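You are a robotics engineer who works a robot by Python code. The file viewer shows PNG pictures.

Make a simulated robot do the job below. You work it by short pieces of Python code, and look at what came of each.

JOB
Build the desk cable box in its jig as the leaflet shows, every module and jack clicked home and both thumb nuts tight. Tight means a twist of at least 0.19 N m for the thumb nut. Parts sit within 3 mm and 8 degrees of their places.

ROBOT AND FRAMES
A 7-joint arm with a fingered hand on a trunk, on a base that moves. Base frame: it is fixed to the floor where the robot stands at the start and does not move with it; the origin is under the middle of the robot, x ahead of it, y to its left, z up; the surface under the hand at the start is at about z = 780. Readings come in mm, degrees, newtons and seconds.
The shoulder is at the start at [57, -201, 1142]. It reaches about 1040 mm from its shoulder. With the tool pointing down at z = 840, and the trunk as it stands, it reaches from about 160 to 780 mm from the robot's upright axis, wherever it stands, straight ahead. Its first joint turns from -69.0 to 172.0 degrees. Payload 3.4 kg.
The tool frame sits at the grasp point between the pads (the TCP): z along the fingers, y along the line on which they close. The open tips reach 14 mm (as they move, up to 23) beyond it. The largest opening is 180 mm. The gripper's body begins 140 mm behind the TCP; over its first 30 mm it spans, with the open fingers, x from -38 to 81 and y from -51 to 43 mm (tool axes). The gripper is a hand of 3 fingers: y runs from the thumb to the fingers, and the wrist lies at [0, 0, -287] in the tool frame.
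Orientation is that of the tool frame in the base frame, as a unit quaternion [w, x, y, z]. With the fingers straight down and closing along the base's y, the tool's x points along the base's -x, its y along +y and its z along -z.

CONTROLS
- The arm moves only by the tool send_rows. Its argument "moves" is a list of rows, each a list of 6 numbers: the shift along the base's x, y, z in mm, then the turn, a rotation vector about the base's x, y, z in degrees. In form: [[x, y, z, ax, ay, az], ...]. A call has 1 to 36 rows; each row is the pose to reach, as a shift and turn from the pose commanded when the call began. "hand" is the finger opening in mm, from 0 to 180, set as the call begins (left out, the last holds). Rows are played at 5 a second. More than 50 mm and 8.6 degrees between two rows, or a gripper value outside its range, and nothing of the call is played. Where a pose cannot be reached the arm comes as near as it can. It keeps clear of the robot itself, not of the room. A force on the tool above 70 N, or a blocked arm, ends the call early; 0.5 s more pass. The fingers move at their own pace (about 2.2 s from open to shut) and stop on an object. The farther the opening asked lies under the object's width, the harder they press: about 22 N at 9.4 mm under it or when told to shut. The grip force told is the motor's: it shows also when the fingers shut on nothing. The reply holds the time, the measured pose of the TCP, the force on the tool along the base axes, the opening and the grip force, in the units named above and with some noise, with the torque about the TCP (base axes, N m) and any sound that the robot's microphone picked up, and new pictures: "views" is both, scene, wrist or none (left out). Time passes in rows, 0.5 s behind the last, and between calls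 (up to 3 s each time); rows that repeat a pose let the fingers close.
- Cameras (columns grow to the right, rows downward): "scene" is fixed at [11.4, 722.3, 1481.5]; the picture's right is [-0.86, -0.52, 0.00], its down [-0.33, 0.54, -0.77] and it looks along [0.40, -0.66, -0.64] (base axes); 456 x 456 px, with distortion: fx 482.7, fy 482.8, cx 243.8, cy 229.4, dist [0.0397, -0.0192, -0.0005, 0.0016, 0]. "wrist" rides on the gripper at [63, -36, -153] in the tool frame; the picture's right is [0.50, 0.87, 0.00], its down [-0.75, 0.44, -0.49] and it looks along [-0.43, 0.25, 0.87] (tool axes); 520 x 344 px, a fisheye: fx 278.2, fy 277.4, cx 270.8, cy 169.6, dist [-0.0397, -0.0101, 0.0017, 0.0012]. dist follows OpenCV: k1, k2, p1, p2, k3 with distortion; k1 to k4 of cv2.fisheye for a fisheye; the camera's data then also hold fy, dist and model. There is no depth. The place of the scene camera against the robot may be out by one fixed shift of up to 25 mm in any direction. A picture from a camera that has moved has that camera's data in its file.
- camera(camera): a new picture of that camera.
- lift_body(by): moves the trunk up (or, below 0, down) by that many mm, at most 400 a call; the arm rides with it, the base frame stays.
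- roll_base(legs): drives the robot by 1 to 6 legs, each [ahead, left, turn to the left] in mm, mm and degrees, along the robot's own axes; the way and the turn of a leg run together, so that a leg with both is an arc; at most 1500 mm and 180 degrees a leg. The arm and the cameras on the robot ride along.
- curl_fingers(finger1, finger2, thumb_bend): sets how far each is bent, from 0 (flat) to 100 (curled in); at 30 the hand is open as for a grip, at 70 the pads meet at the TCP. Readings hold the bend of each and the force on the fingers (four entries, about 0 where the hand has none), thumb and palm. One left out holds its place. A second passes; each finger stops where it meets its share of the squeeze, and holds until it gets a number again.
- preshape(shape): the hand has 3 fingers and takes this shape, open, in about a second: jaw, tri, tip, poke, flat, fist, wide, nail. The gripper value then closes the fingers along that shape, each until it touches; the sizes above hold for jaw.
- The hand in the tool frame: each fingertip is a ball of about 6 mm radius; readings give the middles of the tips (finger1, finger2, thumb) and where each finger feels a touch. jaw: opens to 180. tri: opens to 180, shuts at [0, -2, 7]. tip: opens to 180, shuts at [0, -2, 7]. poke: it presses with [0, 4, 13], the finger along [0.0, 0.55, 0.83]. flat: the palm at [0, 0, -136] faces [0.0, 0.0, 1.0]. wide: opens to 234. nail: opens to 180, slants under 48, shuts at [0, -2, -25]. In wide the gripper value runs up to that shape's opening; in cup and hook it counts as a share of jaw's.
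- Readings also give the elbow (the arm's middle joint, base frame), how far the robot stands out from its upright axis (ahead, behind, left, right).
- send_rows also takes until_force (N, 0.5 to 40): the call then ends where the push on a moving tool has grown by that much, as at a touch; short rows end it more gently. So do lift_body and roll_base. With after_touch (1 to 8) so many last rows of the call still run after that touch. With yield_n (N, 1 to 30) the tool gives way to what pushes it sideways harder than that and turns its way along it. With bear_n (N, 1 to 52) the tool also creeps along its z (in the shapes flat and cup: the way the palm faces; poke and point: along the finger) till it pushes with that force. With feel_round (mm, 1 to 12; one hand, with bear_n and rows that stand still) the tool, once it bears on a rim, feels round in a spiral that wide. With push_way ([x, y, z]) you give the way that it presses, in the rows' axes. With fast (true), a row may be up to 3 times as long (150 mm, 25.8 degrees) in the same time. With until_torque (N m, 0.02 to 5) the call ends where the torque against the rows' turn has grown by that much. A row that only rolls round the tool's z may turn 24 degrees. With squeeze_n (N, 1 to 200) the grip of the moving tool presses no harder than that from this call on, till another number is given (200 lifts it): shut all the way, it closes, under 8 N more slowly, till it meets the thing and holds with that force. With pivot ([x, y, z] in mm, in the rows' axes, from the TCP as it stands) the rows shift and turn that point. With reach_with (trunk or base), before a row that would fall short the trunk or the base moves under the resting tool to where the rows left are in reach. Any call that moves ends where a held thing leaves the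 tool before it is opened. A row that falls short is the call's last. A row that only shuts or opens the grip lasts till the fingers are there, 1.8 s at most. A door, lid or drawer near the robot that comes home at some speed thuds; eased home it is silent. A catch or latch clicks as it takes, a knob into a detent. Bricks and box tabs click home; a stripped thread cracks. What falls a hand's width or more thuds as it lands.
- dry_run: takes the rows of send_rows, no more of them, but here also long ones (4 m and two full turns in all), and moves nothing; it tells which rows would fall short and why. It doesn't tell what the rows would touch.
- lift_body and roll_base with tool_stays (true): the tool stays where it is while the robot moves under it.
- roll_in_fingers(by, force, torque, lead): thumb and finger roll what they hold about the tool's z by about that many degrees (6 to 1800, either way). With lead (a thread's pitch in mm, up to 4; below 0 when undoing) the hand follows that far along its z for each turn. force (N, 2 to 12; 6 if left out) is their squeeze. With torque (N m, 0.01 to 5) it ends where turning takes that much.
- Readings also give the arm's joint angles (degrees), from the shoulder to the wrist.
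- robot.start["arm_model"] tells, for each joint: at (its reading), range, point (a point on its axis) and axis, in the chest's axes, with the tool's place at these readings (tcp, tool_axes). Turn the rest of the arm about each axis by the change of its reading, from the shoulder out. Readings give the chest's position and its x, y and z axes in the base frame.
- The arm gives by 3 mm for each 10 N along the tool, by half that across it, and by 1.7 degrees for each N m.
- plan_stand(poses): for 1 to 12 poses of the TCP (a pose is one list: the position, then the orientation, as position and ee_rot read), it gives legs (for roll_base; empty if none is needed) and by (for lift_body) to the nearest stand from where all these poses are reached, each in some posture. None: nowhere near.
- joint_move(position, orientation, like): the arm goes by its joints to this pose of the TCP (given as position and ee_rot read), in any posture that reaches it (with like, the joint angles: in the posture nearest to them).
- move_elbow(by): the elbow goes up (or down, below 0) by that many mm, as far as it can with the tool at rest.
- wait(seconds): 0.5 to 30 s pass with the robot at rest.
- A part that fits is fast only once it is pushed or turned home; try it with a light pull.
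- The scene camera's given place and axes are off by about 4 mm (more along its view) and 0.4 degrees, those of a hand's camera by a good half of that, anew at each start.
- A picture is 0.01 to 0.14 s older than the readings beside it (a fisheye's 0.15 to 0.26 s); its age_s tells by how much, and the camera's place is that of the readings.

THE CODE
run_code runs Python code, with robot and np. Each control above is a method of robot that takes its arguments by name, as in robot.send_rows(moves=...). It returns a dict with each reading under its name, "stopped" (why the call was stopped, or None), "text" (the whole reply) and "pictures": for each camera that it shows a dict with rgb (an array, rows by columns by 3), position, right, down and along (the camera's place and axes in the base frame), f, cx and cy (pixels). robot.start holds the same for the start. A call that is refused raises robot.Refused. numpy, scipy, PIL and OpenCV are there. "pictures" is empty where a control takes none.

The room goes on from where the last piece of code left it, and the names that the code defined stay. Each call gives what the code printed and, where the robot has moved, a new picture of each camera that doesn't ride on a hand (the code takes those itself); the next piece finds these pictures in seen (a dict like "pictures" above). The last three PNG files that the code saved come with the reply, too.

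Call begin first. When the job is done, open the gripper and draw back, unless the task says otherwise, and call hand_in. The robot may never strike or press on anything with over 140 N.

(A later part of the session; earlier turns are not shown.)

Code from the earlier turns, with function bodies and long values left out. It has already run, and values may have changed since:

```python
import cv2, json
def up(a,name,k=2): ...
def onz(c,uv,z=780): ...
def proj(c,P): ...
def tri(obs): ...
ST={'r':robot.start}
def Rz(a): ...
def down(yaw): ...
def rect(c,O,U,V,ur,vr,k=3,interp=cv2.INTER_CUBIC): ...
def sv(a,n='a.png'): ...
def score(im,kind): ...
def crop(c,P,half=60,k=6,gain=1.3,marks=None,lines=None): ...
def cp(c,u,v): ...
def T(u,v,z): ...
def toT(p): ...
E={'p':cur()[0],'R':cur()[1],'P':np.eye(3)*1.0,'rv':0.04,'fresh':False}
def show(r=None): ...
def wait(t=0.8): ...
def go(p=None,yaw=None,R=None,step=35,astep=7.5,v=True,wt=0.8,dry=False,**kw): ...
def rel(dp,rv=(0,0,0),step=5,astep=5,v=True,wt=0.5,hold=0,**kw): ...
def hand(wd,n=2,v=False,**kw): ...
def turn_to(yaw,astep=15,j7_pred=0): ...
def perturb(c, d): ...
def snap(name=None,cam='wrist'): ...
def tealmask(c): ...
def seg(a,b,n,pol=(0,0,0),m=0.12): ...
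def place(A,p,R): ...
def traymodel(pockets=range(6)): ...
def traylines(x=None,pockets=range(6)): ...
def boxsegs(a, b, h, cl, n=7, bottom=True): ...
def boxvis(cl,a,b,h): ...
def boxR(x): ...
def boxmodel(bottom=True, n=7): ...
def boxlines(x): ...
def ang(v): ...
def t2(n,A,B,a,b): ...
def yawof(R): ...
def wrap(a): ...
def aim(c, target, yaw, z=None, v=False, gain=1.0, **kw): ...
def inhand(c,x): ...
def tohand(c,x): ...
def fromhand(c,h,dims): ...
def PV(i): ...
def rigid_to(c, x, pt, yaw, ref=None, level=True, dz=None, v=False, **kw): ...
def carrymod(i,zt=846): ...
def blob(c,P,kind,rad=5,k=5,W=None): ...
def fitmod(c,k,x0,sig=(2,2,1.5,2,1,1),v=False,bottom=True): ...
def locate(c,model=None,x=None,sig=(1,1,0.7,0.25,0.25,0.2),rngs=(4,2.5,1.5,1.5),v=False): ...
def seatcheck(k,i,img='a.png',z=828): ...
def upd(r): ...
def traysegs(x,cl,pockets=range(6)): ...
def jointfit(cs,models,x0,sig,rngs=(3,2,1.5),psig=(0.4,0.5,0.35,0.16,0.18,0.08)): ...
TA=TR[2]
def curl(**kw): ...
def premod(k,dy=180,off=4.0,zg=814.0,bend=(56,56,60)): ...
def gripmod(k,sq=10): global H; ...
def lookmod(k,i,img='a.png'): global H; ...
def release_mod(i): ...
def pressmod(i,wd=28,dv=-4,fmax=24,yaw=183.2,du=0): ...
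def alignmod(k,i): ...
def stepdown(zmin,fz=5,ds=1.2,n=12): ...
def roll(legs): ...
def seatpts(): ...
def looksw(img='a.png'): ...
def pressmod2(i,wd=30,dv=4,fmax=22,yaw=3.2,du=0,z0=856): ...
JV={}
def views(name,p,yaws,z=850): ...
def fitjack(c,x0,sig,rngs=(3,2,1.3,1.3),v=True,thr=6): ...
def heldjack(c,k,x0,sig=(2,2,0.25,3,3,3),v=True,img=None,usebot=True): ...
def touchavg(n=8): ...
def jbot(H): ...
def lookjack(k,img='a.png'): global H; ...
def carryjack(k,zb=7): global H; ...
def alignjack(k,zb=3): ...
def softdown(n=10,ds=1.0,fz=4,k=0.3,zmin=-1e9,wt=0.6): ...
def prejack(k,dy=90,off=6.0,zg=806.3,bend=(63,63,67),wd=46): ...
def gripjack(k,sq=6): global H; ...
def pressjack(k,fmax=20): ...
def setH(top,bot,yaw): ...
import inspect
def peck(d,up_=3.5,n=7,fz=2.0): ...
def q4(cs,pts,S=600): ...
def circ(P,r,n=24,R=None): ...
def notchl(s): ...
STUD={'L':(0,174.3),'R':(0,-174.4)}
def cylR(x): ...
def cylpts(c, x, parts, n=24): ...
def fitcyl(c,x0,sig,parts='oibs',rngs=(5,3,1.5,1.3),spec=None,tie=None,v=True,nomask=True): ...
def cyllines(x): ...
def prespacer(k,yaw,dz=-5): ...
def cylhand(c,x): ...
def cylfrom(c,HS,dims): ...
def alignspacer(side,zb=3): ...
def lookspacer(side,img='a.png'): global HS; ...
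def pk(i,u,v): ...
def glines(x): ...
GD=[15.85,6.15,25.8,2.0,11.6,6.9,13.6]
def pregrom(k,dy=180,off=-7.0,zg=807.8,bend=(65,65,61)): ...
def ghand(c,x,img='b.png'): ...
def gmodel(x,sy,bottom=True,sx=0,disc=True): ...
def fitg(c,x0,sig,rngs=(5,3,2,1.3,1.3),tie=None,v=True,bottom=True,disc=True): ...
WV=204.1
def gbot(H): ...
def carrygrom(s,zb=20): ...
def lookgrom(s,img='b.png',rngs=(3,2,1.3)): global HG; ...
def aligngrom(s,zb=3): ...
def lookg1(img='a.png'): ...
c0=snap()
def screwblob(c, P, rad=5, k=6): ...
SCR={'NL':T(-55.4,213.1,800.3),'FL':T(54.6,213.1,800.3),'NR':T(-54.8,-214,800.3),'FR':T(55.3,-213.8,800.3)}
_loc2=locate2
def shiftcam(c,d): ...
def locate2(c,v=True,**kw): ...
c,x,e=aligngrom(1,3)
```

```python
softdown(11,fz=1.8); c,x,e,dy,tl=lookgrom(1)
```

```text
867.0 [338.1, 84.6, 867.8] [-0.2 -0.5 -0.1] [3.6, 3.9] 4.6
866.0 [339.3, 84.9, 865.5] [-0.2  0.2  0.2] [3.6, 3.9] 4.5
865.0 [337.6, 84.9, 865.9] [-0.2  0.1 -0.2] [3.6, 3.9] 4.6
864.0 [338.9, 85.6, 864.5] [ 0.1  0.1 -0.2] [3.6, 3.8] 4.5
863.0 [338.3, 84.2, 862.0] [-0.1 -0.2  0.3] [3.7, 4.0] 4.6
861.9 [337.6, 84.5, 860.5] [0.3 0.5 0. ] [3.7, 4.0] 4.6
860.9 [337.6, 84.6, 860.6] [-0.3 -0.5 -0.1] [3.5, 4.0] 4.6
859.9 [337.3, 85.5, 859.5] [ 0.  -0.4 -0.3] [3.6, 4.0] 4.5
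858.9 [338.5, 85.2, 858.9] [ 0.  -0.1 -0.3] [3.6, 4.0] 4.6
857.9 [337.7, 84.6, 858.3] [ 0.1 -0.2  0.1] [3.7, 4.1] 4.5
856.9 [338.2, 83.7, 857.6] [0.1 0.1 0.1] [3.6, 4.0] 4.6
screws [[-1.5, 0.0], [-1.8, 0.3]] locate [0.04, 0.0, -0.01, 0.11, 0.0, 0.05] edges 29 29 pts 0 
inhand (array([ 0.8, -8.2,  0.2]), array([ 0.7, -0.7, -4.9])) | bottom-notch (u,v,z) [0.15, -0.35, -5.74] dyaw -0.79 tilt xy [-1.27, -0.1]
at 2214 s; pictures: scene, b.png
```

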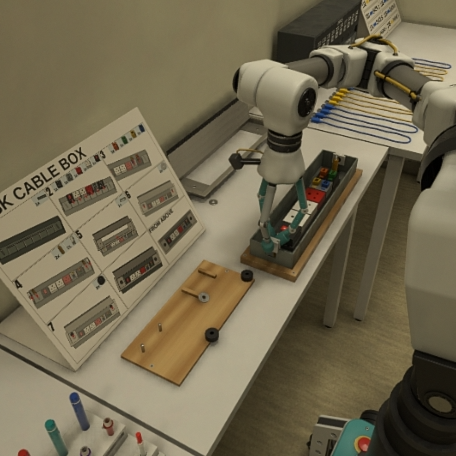

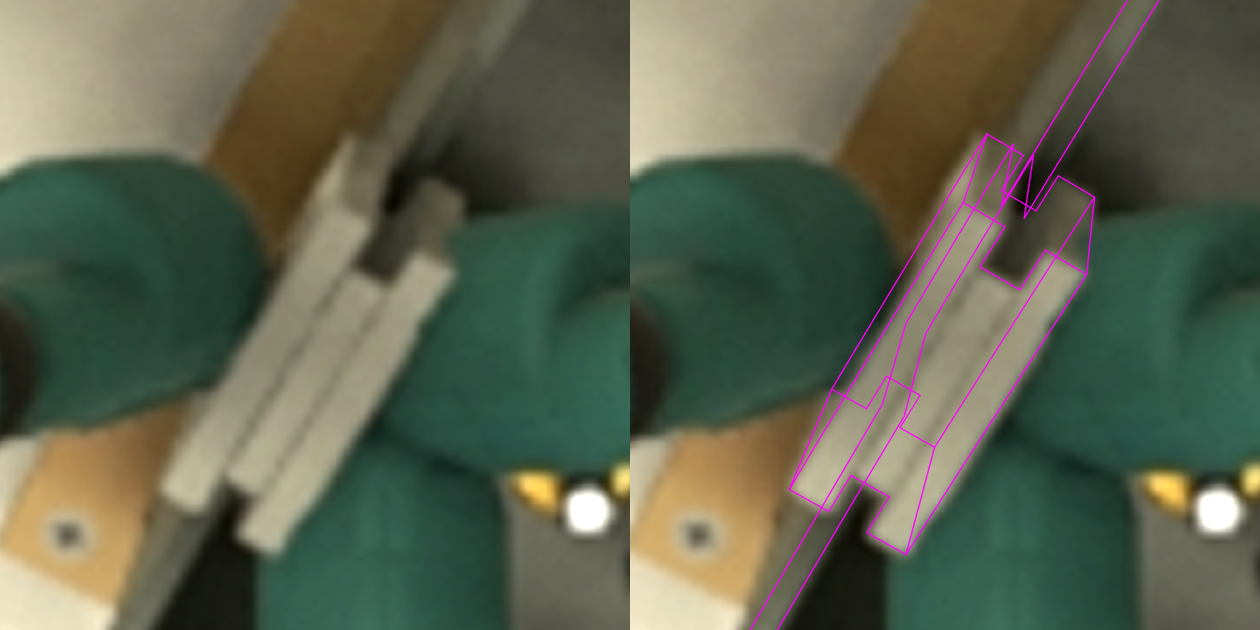

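```python
softdown(17,ds=1.5,fz=3); c,x,e,dy,tl=lookgrom(1); show()
if E['p'][2]<838:
    rel([0,0,1.0],v=False,wt=0.5)
    curl(finger1=68,finger2=68,thumb_bend=61); r=wait(0.6); print(r['fingertips'],r['finger forces'],r['mean force'])
    rel([0,0,880-E['p'][2]],step=4,until_force=3,v=False); hand(70); go([*T(0,195,0)[:2],880],183,v=False,wt=1)
    c=locate2(snap()); x=fitg(c,np.r_[T(0,WV,838.5),TA,0,0,GD],(1,1,2,2,0.5,0.5),rngs=(2,1.5,1.3),disc=False,bottom=False); print(toT(x[:3]))
    sv(crop(c,T(0,195,830),50,8,gain=1.3,lines=glines(x)[:1]),'a.png')
```

```text
855.4 [337.7, 86.0, 855.8] [ 0.   0.1 -0. ] [3.7, 4.0] 4.5
853.9 [338.4, 84.1, 853.9] [ 0.2  0.  -0.8] [3.7, 3.9] 4.6
852.4 [337.6, 84.4, 851.9] [ 0.3 -0.  -0.3] [3.7, 4.0] 4.5
850.9 [338.4, 84.4, 851.3] [-0.2 -0.2 -0.1] [3.7, 4.2] 4.4
849.5 [338.5, 85.6, 850.1] [-0.2 -0.1 -0.1] [3.7, 4.0] 4.6
848.0 [338.8, 85.2, 848.0] [-0.1 -1.1  0.4] [4.1, 4.5] 4.1
846.4 [338.5, 84.4, 844.7] [-0.6  0.2 -0.2] [3.7, 4.0] 4.7
844.9 [340.0, 84.9, 844.7] [-1.  -0.2  0.4] [3.7, 4.1] 4.8
843.4 [339.5, 84.8, 843.5] [-0.3 -0.2  0.2] [3.6, 4.0] 4.8
841.9 [338.7, 83.3, 840.1] [-0.1  1.3  0.1] [3.5, 3.9] 5.1
840.4 [339.5, 85.3, 841.8] [-0.3 -0.2  0.1] [3.8, 4.1] 4.5
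838.9 [339.1, 83.1, 839.2] [-0.6  0.2 -0.1] [3.6, 4.0] 4.8
837.4 [338.0, 84.0, 837.3] [ 0.3 -0.1 -0.2] [3.8, 4.1] 4.7
835.9 [338.3, 84.8, 837.0] [ 0.1 -1.   1.7] [4.2, 4.5] 4.4
834.4 [338.5, 84.0, 835.8] [-0.1 -0.7  5.1] [4.7, 5.1] 5.0
screws [[-0.3, 0.3], [-1.3, 0.7]] locate [0.39, 0.02, -0.08, 0.08, -0.0, 0.03] edges 29 28 pts 0 
inhand (array([ 0.2, -7.9,  0.2]), array([ 0.1, -0.3, -3.5])) | bottom-notch (u,v,z) [0.27, 0.41, -26.77] dyaw -0.2 tilt xy [0.07, -0.49]
t=2230.9 est=[338.   84.4 834.4] rd=[338.5  84.  835.8] T=[ -0.3 195.5 834.4] ypr=[-176.9    0.8   -3.5] F=[ 0.5 -0.7  4.8] M=[0.03, 0.0, 0.02] w=7.8 g=7.5 ff=[4.7, 5.1, 0.0, 0.0, 5.0, 0.0] j7=-12.7 mean force: [-0.06, -0.69, 5.11] | touch: [[3.4, 1.1, 6.8], [-3.0, 0.2, 5.2], [0.1, -13.4, 9.2]]
[[8.6, 6.6, 8.4], [-9.6, 5.5, 7.3], [-0.3, -27.3, 7.6]] [0.0, 0.0, 0.0, 0.1, 0.0, 0.1] [-0.02, -0.15, 0.09]
screws [[-0.0, -1.5], [-0.7, -1.3]] locate [-0.39, -0.77, -0.27, 0.44, -0.0, 0.01] edges 27 24 pts 2 0.09
g [337.81, 92.51, 840.21, 2.43, 0.04, 0.2] n 50 res 0.27
[  0.  203.6 840.2]
at 2240 s; pictures: scene, b.png, a.png
```

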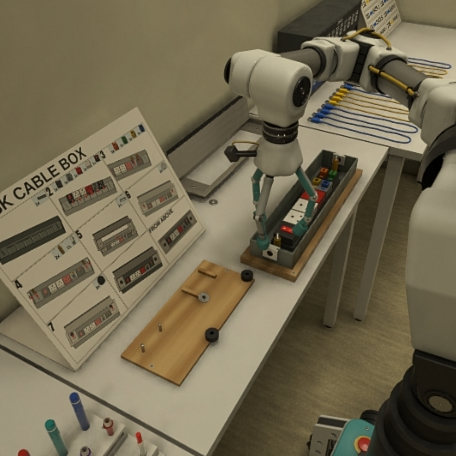

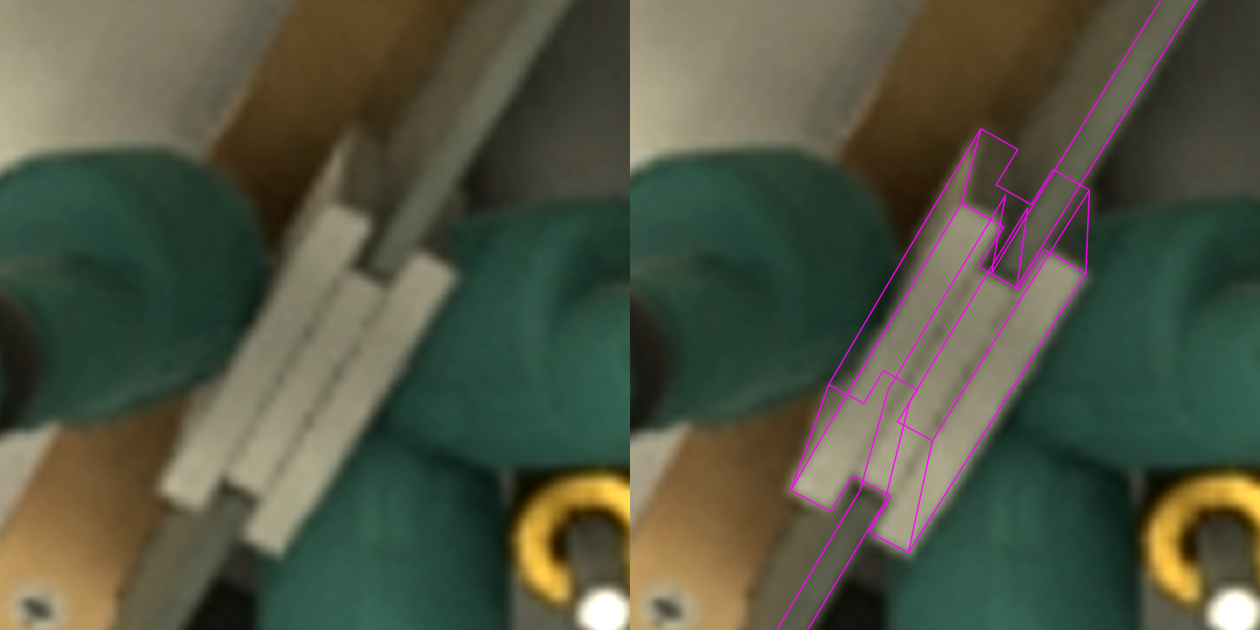

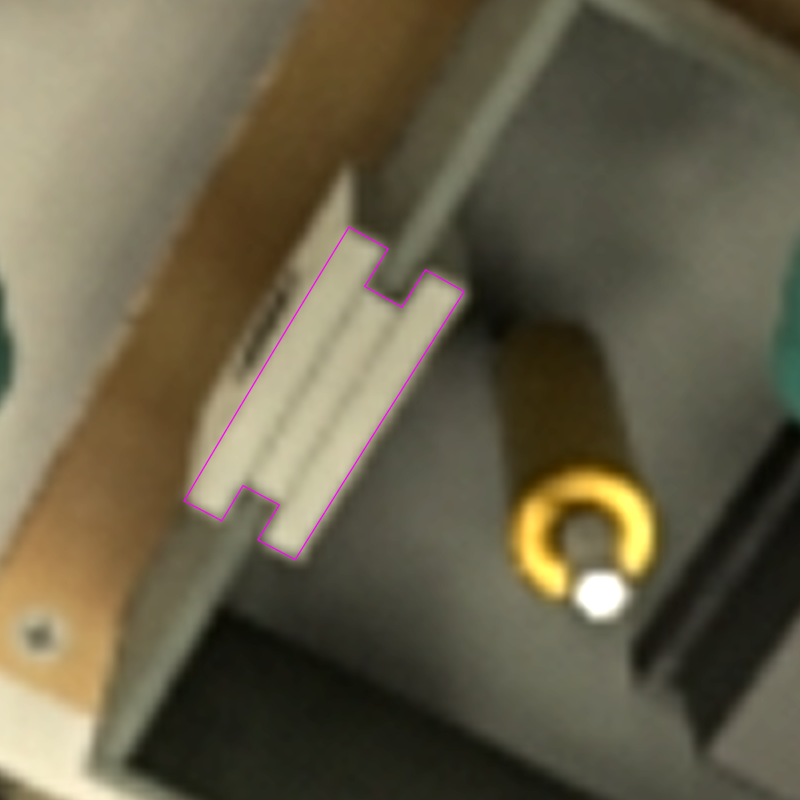

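```python
go([340,60,960],183,v=False); turn_to(123)
go([400,60,960],123,v=False)
roll([[0,-187,0],[27,0,0]])
for p,yw in (([642,-61,930],93),([642,-61,930],3),([660,-410,930],93),([600,-237,880],93),([655,-237,930],183)):
    print(p,yw,robot.plan_stand(poses=[[*p,*down(yw).as_quat()[[3,0,1,2]]]])['text'][:200])
```

```text
[-8.5, -2.2, 0.1] None
t=2249.8 est=[ 426.4 -128.7  959.1] rd=[ 426.6 -128.5  959. ] T=[ 76.3 -22.1 959.1] ypr=[122.9  -0.   -0. ] F=[-0.1  0.2 -0.4] M=[0.02, 0.02, 0.02] w=69.4 g=0.0 ff=[0.0, 0.0, 0.0, 0.0, 0.0, 0.0] j7=37.0 mean force: [-0.17, 0.03, 0.04]
[642, -61, 930] 93 legs: []
by: -100.0
[642, -61, 930] 3 legs: []
by: -100.0
[660, -410, 930] 93 legs: [[75.0, 0.0, 0.0]]
by: 0.0
[600, -237, 880] 93 legs: []
by: 0.0
[655, -237, 930] 183 legs: []
by: 0.0
at 2250 s; pictures: scene
```

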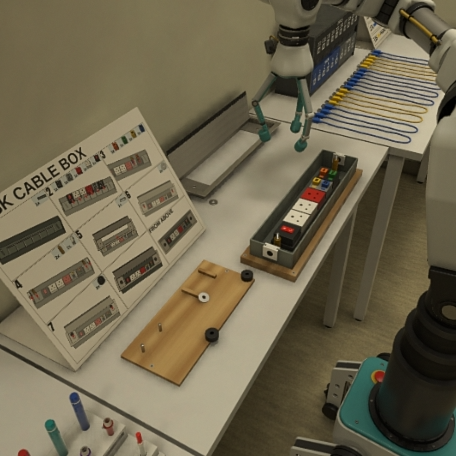

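```python
hand(110)
JV['fr']=[]
for p,yw in (([590,-70,905],60),([590,-70,905],-30),([600,-237,905],-30),([610,-400,905],-30)):
    go(p,yw,dry=True)
turn_to(60)
for p,yw in (([590,-70,905],60),([590,-70,905],-10),([600,-237,905],-10),([610,-400,905],-10)):
    turn_to(yw); go(p,yw,wt=1.2); JV['fr'].append(snap())
sv(np.vstack([np.hstack([up(c['rgb'],1.4) if False else c['rgb'] for c in JV['fr'][:2]]),np.hstack([c['rgb'] for c in JV['fr'][2:]])]),'a.png')
```

```text
every row is in reach
fingertips at the last pose, as now bent (base frame): [[537.0, -102.0, 898.0], [590.0, -10.0, 899.0], [642.0, -101.0, 899.0]]
every row is in reach
fingertips at the last pose, as now bent (base frame): [[559.0, -18.0, 898.0], [650.0, -71.0, 899.0], [559.0, -124.0, 899.0]]
every row is in reach
fingertips at the last pose, as now bent (base frame): [[569.0, -185.0, 898.0], [660.0, -238.0, 899.0], [569.0, -291.0, 899.0]]
every row is in reach
fingertips at the last pose, as now bent (base frame): [[579.0, -348.0, 898.0], [670.0, -401.0, 899.0], [579.0, -454.0, 899.0]]
t=2258.1 est=[589.  -70.8 905. ] rd=[587.  -72.5 904.9] T=[241.8  26.7 905. ] ypr=[59.9  0.1  0. ] F=[ 0.  -0.2 -0.1] M=[0.0, -0.01, 0.02] w=110.4 g=0.1 ff=[0.1, 0.1, 0.0, 0.0, 0.0, 0.1] j7=83.5 mean force: [0.0, -0.12, 0.08]
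t=2262.2 est=[590.1 -69.7 905.1] rd=[590.7 -68.7 905.5] T=[243.   27.7 905.1] ypr=[-10.  -0.  -0.] F=[ 0.1 -0.1 -0.3] M=[0.03, 0.03, 0.0] w=110.4 g=0.1 ff=[0.1, 0.0, 0.1, 0.0, 0.0, 0.0] j7=153.2 mean force: [0.0, 0.1, 0.18]
t=2266.1 est=[ 600.2 -236.8  905.5] rd=[ 601.1 -236.1  907.7] T=[ 243.8 -139.7  905.5] ypr=[-10.  -0.  -0.] F=[ 0.  -0.2  0.2] M=[-0.01, -0.01, 0.02] w=110.4 g=0.0 ff=[0.0, 0.0, 0.1, 0.1, 0.0, 0.0] j7=136.6 mean force: [-0.14, -0.07, 0.12]
t=2270.9 est=[ 610.4 -399.7  905. ] rd=[ 612.4 -398.2  905.3] T=[ 245.  -302.9  905. ] ypr=[-10.  -0.  -0.] F=[ 0.4 -0.3  0. ] M=[0.02, 0.0, -0.02] w=110.4 g=0.0 ff=[0.0, 0.1, 0.0, 0.0, 0.0, 0.1] j7=115.2 mean force: [0.13, -0.04, -0.06]
at 2271 s; pictures: scene, a.png
```

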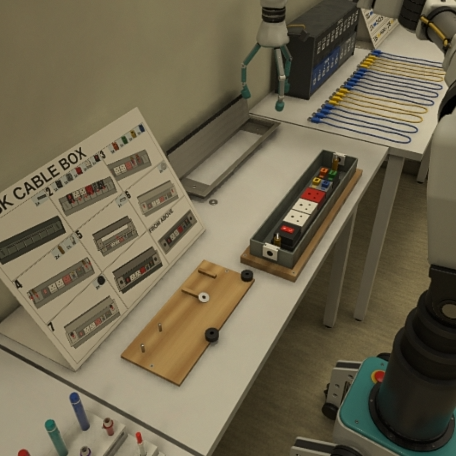

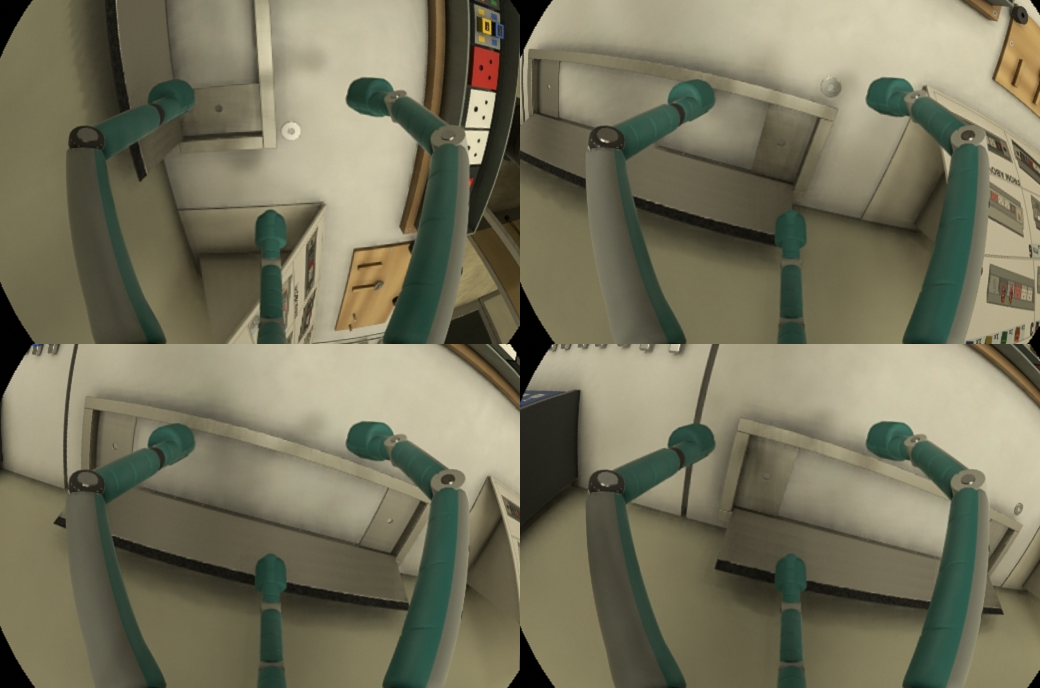

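```python
for p,yw in (([630,-410,900],60),([630,-410,900],120),([620,-237,900],120),([615,-70,900],120),([615,-70,900],60)):
    turn_to(yw); go(p,yw,wt=1.2,until_force=4,step=20,v=False); JV['fr'].append(snap())
cs=JV['fr']
sv(np.hstack([crop(cs[4],[665,-420,810],85,4,gain=1.5),crop(cs[5],[665,-420,810],85,4,gain=1.5)]),'a.png')
sv(np.hstack([crop(cs[8],[645,-50,810],85,4,gain=1.5),crop(cs[7],[645,-50,810],85,4,gain=1.5)]),'b.png')
sv(np.hstack([crop(cs[3],[665,-420,810],85,4,gain=1.5),crop(cs[1],[645,-50,810],85,4,gain=1.5)]),'c.png'); show()
```

```text
t=2303.0 est=[615. -70. 900.] rd=[615.6 -69.7 899.6] T=[267.8  26.1 900. ] ypr=[60.  0.  0.] F=[ 0.9  0.7 -0.7] M=[0.0, -0.01, -0.03] w=110.4 g=0.0 ff=[0.0, 0.1, 0.0, 0.0, 0.0, 0.0] j7=79.1 mean force: [0.03, -0.12, 0.18]
at 2303 s; pictures: scene, a.png, b.png, c.png
```

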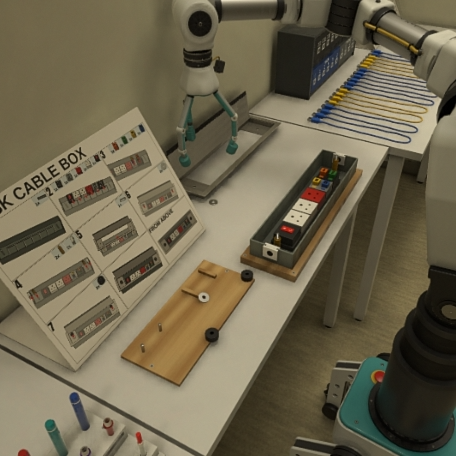

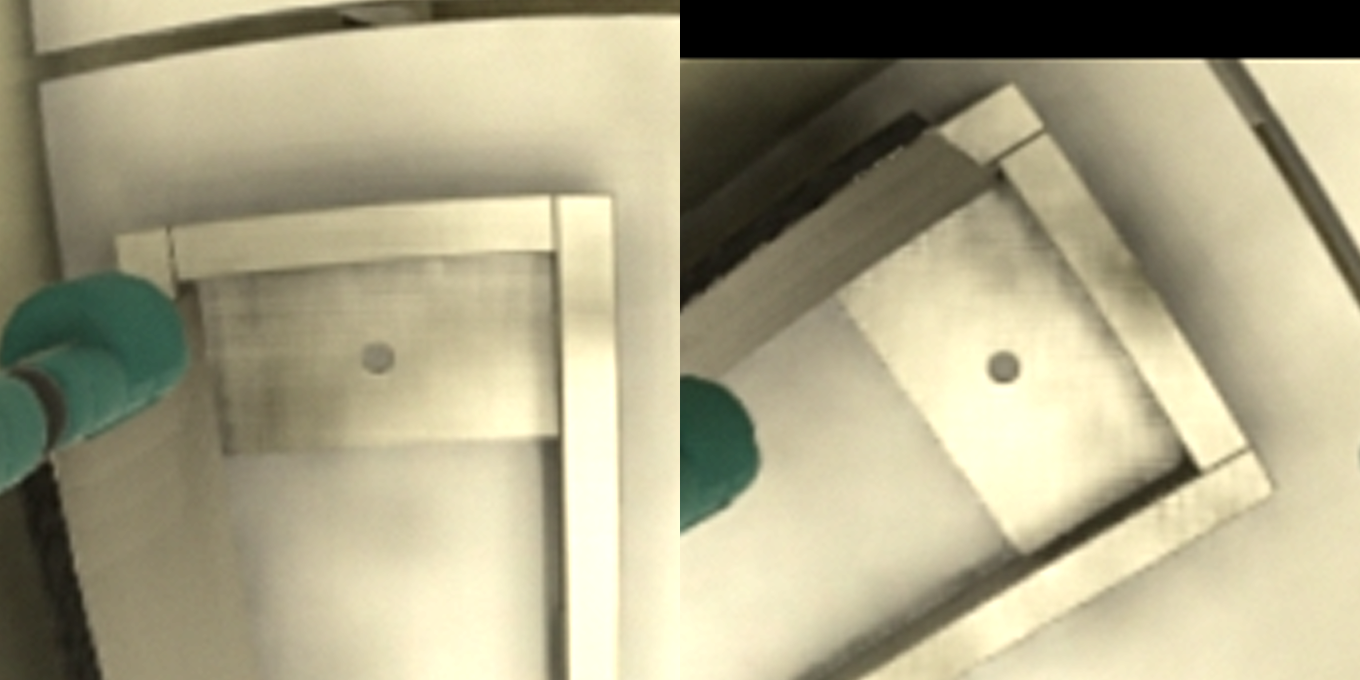

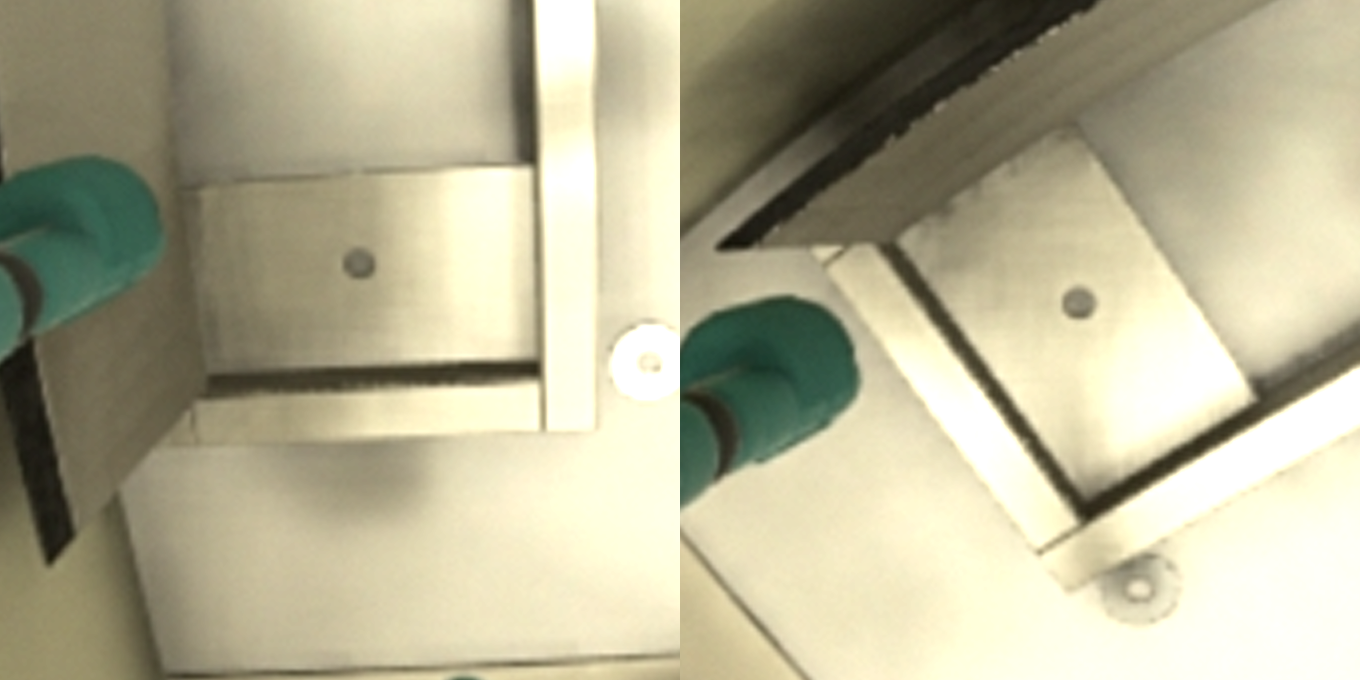

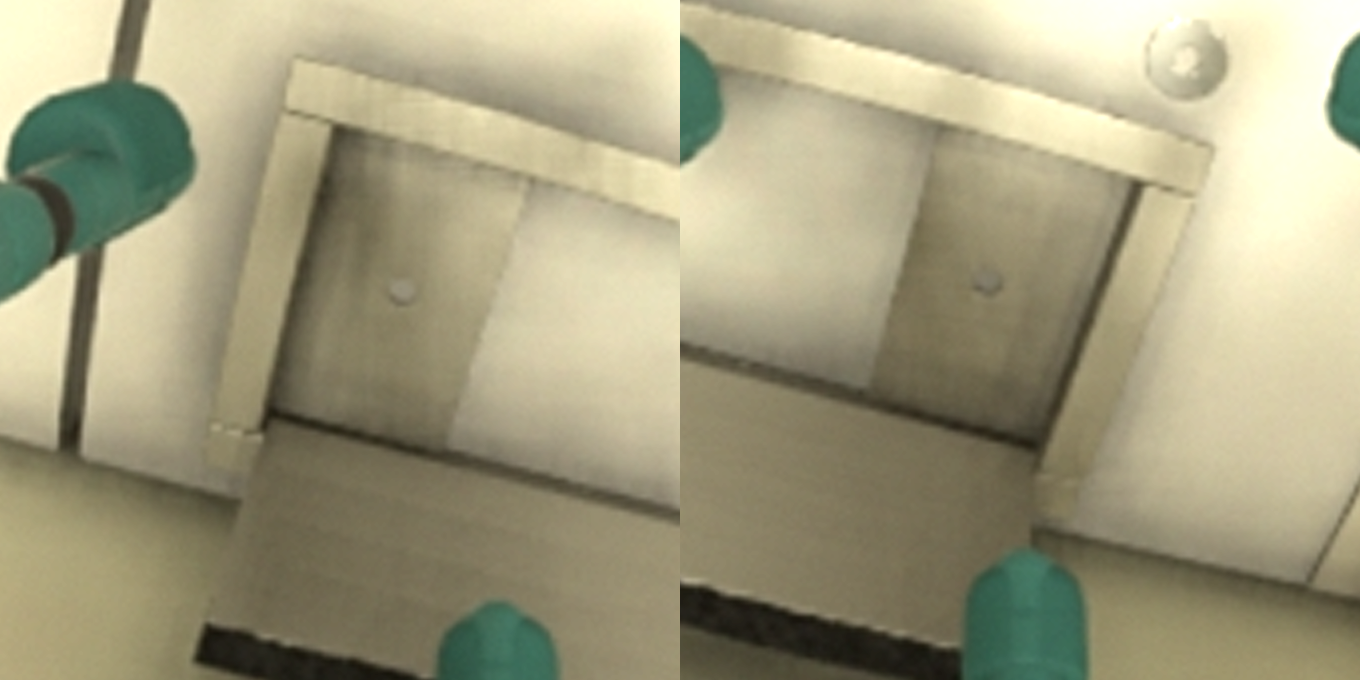

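```python
PP={'NRo':[(4,611,197),(5,592,487),(3,294,58)],'NRi':[(4,556,250),(5,519,470),(3,333,125)],'FRo':[(4,117,236),(5,330,84),(3,207,465)],
'FRi':[(4,176,283),(3,262,438)],'hR':[(4,378,358),(5,323,367),(3,402,292)],'brR':[(5,232,111),(3,194,660)],'plR':[(5,251,127),(3,206,623)],'pbR':[(5,315,172),(3,268,420),(4,197,285)],
'shR':[(4,222,455),(5,155,292),(3,445,452)],
'NLo':[(8,597,429),(7,393,591),(1,534,150)],'NLi':[(8,541,376),(7,405,521),(1,463,183)],'hL':[(8,359,263),(7,399,302),(1,307,282)],'brL':[(8,50,567),(7,36,246)],'plL':[(8,75,535),(7,75,245)],'pbL':[(8,207,378),(7,210,243),(1,357,450)]}
FP={}
for k,o in PP.items():
    p,res=tri([cp(cs[i],u,v) for i,u,v in o]); FP[k]=p
O=(FP['hR']+FP['hL'])/2; d=FP['hL']-FP['hR']; FA=np.degrees(np.arctan2(d[1],d[0]))-90; print('centre',O,'heading',FA,'span',np.linalg.norm(d))
for k,o in PP.items():
    p,res=tri([cp(cs[i],u,v) for i,u,v in o]); print(k,p,Rz(-FA).apply(p-[O[0],O[1],0]),res)
print('wall foot',[onz(*cp(cs[i],u,v),z=781.5) for i,u,v in ((3,0,436),(3,236,497),(1,400,538),(1,620,580))])
print('washer',onz(*cp(cs[1],506,58),z=783))
```

```text
centre [ 650.6 -235.5  784.2] heading 2.582599933739246 span 347.9856279649221
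NRo [ 602.4 -453.2  799.5] [ -58.  -215.3  799.5] [0.7 0.5 0.3]
NRi [ 615.2 -439.5  800.1] [ -44.6 -202.2  800.1] [0.3 0.4 0.5]
FRo [ 718.9 -447.5  800.9] [  58.6 -214.9  800.9] [0.6 0.6 0.9]
FRi [ 706.4 -434.   798.2] [  46.8 -200.8  798.2] [0.5 0.5]
hR [ 658.5 -409.3  784.4] [  -0.  -174.   784.4] [0.6 0.5 0.4]
brR [ 715.3 -432.5  882.2] [  55.7 -199.7  882.2] [0.5 0.5]
plR [ 712.3 -432.6  872.3] [  52.8 -199.7  872.3] [0.7 0.7]
pbR [ 701.6 -433.6  796.5] [  42.  -200.2  796.5] [0.6 0.2 0.5]
shR [ 698.5 -385.   790.4] [  41.1 -151.5  790.4] [2.2 1.8 1.9]
NLo [581.6 -23.1 801.3] [-59.4 215.3 801.3] [0.4 0.6 0.6]
NLi [596.4 -36.2 799.7] [-45.2 201.6 799.7] [0.9 0.1 0.8]
hL [642.8 -61.7 784. ] [  0. 174. 784.] [0.6 0.4 0.3]
brL [697.3 -32.5 883.1] [ 55.8 200.6 883.1] [0.2 0.2]
plL [694.  -35.1 875. ] [ 52.3 198.2 875. ] [0.2 0.2]
pbL [681.8 -33.8 797.1] [ 40.2 200.1 797.1] [1.9 1.1 1.2]
wall foot [array([ 745.5, -516.2,  781.5]), array([ 740.2, -437.3,  781.5]), array([718.8,  -4.6, 781.5]), array([711.6,  72.5, 781.5])]
washer [565.4 -34.2 783. ]
at 2303 s; pictures: none, as the robot has not moved
```

```python
FO=np.array([650.6,-235.5,0]); FA=2.75
def Fr(u,v,z,O=None,A=None): return (FO if O is None else O)+Rz(FA if A is None else A).apply([u,v,0])+[0,0,z]
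yaw=FA+270
hand(50,squeeze_n=7); go([580,-237,900],v=False); turn_to(yaw)
tgt=Fr(-52+8.0,0,0)
curl(finger1=64,finger2=64,thumb_bend=59); wait(0.8); print(ST['r']['fingertips'])
go([*tgt[:2],900],yaw,v=False); go([*tgt[:2],830],yaw,step=8,until_force=2.5,wt=1.2)
c=snap(); p,R=c['pose']; tips=[p+R.apply(t) for t in ST['r']['fingertips']]
L=[[Fr(u,-100,800),Fr(u,100,800)] for u in (-59,-45.2)]+[circ([*t[:2],800],6) for t in tips]
sv(crop(c,tgt+[0,0,800],110,5,lines=L,gain=1.2),'a.png')
```

```text
estimator off [-3.  -0.6  5.2]
estimator off [ 2.1 -0.8 -5.9]
[[17.0, 10.4, 8.2], [-16.6, 9.7, 6.3], [-0.2, -32.2, 7.1]]
t=2319.8 est=[ 606.8 -237.1  830.3] rd=[ 607. -236.  831.] T=[ 250.4 -140.3  830.3] ypr=[-87.2   0.   -0. ] F=[ 0.1 -0.3  0.7] M=[0.0, 0.02, 0.02] w=30.5 g=0.1 ff=[0.0, 0.0, 0.0, 0.0, 0.0, 0.0] j7=-147.1 mean force: [-0.01, -0.23, 0.18]
at 2320 s; pictures: scene, a.png
```

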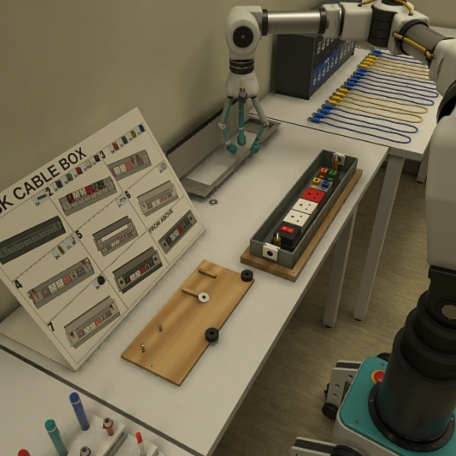

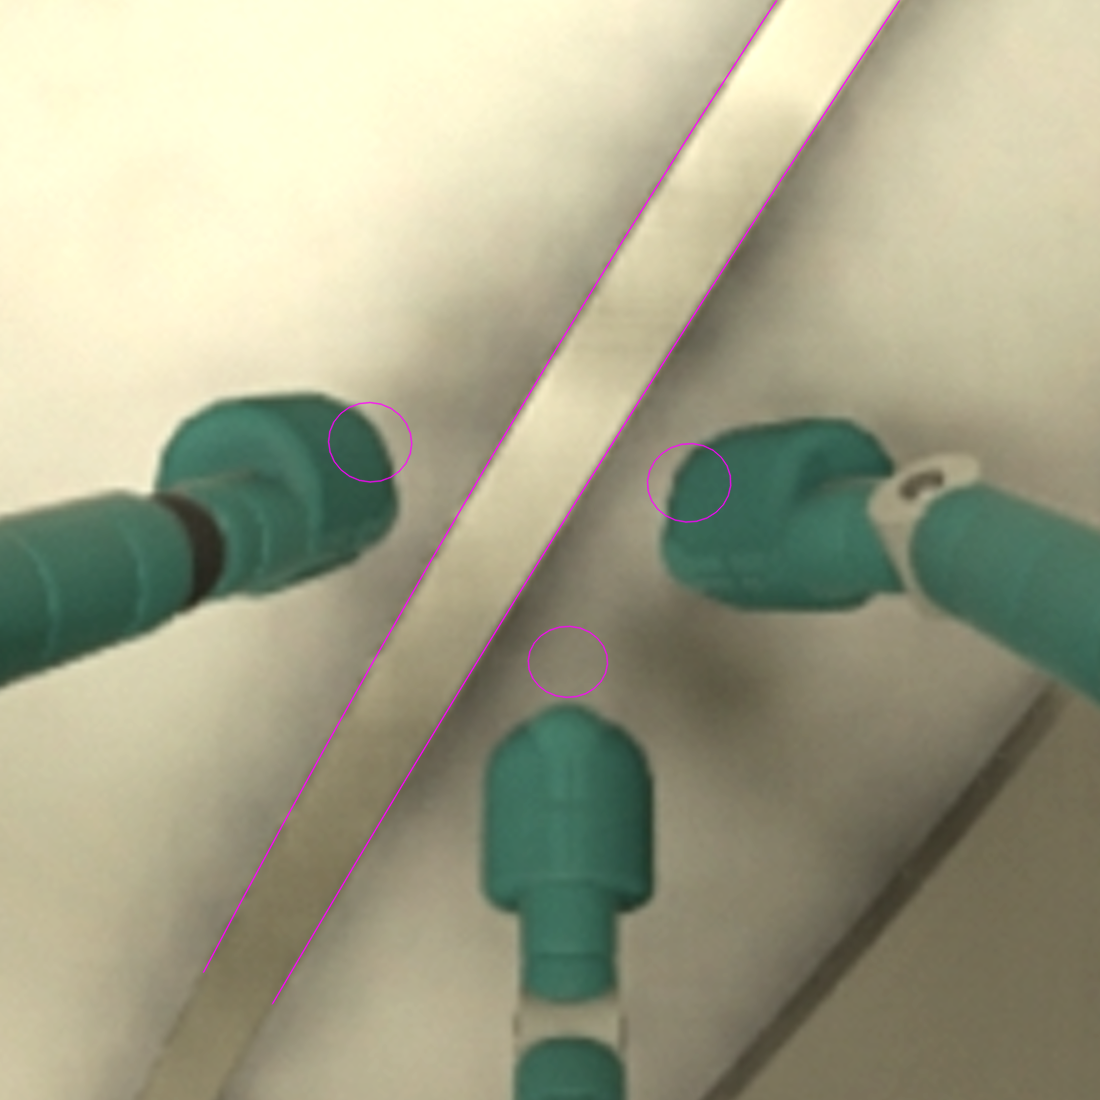

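```python
FX=Rz(FA).apply([1,0,0]); FY=Rz(FA).apply([0,1,0])
rel([0,0,802.8-E['p'][2]],step=2,until_force=2,wt=0.8)
rel(-5*FX,step=1.5,until_force=2,wt=0.6)
for b in (65,68):
    curl(thumb_bend=b); r=wait(0.6); print(b,r['fingertips'],r['finger forces'],r.get('touch'),r['mean force'])
rel(-25*FY,step=3,until_force=6,wt=0.8)
c=snap(); FO2=FO-25*FY
L=[[Fr(u,-215,800,FO2),Fr(u,215,800,FO2)] for u in (-59,-45.2)]+[circ(Fr(0,s*174,784,FO2),4) for s in (-1,1)]
sv(crop(c,c['pose'][0],170,3,lines=L,gain=1.2),'a.png')
```

```text
t=2323.8 est=[ 606.6 -237.2  802.9] rd=[ 606.  -237.4  803.2] T=[ 250.2 -140.3  802.9] ypr=[-87.2   0.   -0.1] F=[-0.1  0.4  0.1] M=[0.0, 0.0, 0.04] w=30.5 g=0.0 ff=[0.1, 0.2, 0.0, 0.0, 0.0, 0.0] j7=-147.1 mean force: [-0.05, -0.05, 0.17]
t=2325.6 est=[ 601.7 -237.5  803.1] rd=[ 602.3 -237.8  803.7] T=[ 245.3 -140.4  803.1] ypr=[-87.2   0.   -0.1] F=[-0.6 -0.1 -0.9] M=[0.0, 0.01, -0.01] w=30.5 g=0.0 ff=[0.1, 0.0, 0.0, 0.0, 0.0, 0.0] j7=-146.7 mean force: [-0.17, -0.08, 0.04]
65 [[17.0, 10.4, 8.2], [-16.6, 9.7, 6.3], [-0.4, -18.2, 7.1]] [0.1, 0.0, 0.0, 0.0, 0.1, 0.0] None [0.23, -0.14, 0.06]
68 [[17.0, 10.3, 7.9], [-18.0, 9.9, 7.9], [0.1, -12.6, 8.4]] [2.7, 2.2, 0.1, 0.0, 4.2, 0.0] [[17.0, 5.1, 8.3], [-18.0, 5.0, 7.7], [0.2, -8.9, 7.0]] [-0.03, 0.24, -0.12]
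t=2332.3 est=[ 603.3 -262.4  803.2] rd=[ 605.4 -262.3  803.8] T=[ 245.6 -165.4  803.2] ypr=[-87.2   0.   -0.1] F=[0.1 1.5 0.5] M=[0.01, -0.06, 0.02] w=13.2 g=4.3 ff=[1.9, 2.8, 0.0, 0.0, 5.0, 0.0] j7=-149.8 mean force: [-0.21, 0.82, 0.11] | touch: [[17.9, 3.5, 7.8], [-18.2, 4.7, 8.2], [0.1, -10.0, 6.2]]
at 2332 s; pictures: scene, a.png
```

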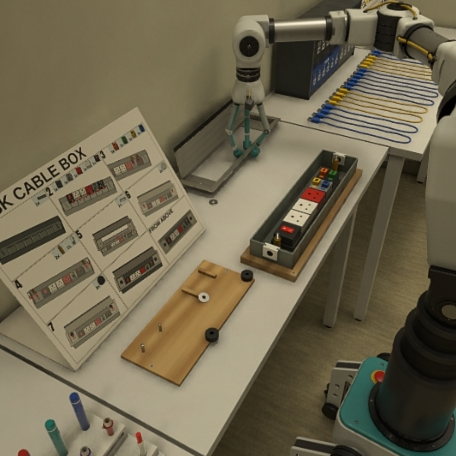

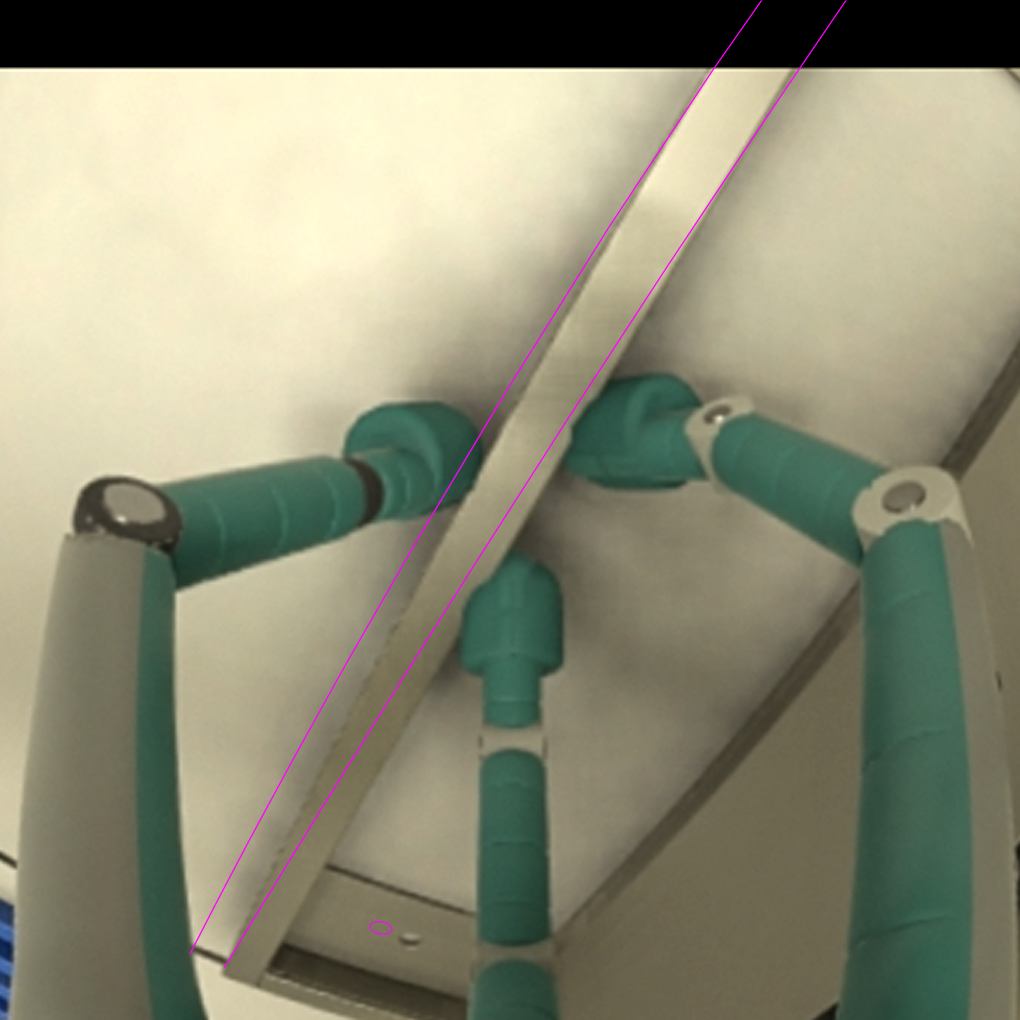

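```python
rel(-40*FX,step=3,until_force=5,wt=0.6)
c=snap(cam='scene'); sv(up(c['rgb'][90:230,150:300],5) if False else cv2.resize(c['rgb'][90:230,150:300],None,fx=5,fy=5,interpolation=cv2.INTER_CUBIC),'b.png')
rel(-78*FX,step=4,until_force=5,wt=0.8)
curl(thumb_bend=59); wait(0.5); rel(4*FX,step=2,wt=0.5,v=False)
rel([0,0,95],step=6,until_force=3,v=False); hand(110)
FO2=FO-25*FY-118*FX
JV['fr2']=[]
for p,yw in ((Fr(-20,-165,900,FO2),273),(Fr(-20,-165,900,FO2),200),(Fr(-20,165,900,FO2),200),(Fr(-20,165,900,FO2),273)):
    turn_to(yw); go(p,yw,wt=1.2,until_force=4,step=25,v=False); JV['fr2'].append(snap())
cs=JV['fr2']; ims=[crop(c,Fr(0,s*180,800,FO2),75,4,gain=1.3,marks=[Fr(0,s*174,784,FO2)]) for c,s in zip(cs,(-1,-1,1,1))]
sv(np.vstack([np.hstack(ims[:2]),np.hstack(ims[2:])]),'a.png'); show()
```

```text
t=2336.2 est=[ 563.2 -264.3  803.4] rd=[ 562.4 -264.3  804.8] T=[ 205.4 -165.1  803.4] ypr=[-87.2   0.1  -0.1] F=[ 0.4 -0.4  0.4] M=[-0.01, -0.02, 0.01] w=12.9 g=4.8 ff=[2.4, 2.4, 0.1, 0.0, 4.0, 0.1] j7=-145.4 mean force: [1.2, -0.23, 0.45] | touch: [[16.4, 4.2, 7.7], [-18.5, 4.6, 7.8], [0.4, -9.7, 6.1]]
t=2341.4 est=[ 485.4 -268.   803.3] rd=[ 486.  -267.1  802.6] T=[ 127.5 -164.4  803.3] ypr=[-87.2   0.1  -0.1] F=[2.  0.3 0.4] M=[-0.03, -0.01, -0.03] w=12.9 g=4.1 ff=[2.3, 2.3, 0.0, 0.0, 3.9, 0.0] j7=-138.8 mean force: [1.03, -0.32, -0.05] | touch: [[17.3, 4.8, 8.2], [-17.4, 5.4, 8.1], [0.1, -9.6, 5.1]]
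t=2385.0 est=[ 506.  -102.3  900. ] rd=[ 506.2 -103.4  899.6] T=[157.2  -0.1 900. ] ypr=[-87.   0.   0.] F=[ 0.4  0.7 -0.5] M=[0.02, 0.01, 0.0] w=110.7 g=0.0 ff=[0.0, 0.1, 0.0, 0.0, 0.0, 0.1] j7=-120.3 mean force: [-0.06, 0.0, 0.01]
at 2385 s; pictures: scene, b.png, a.png
```

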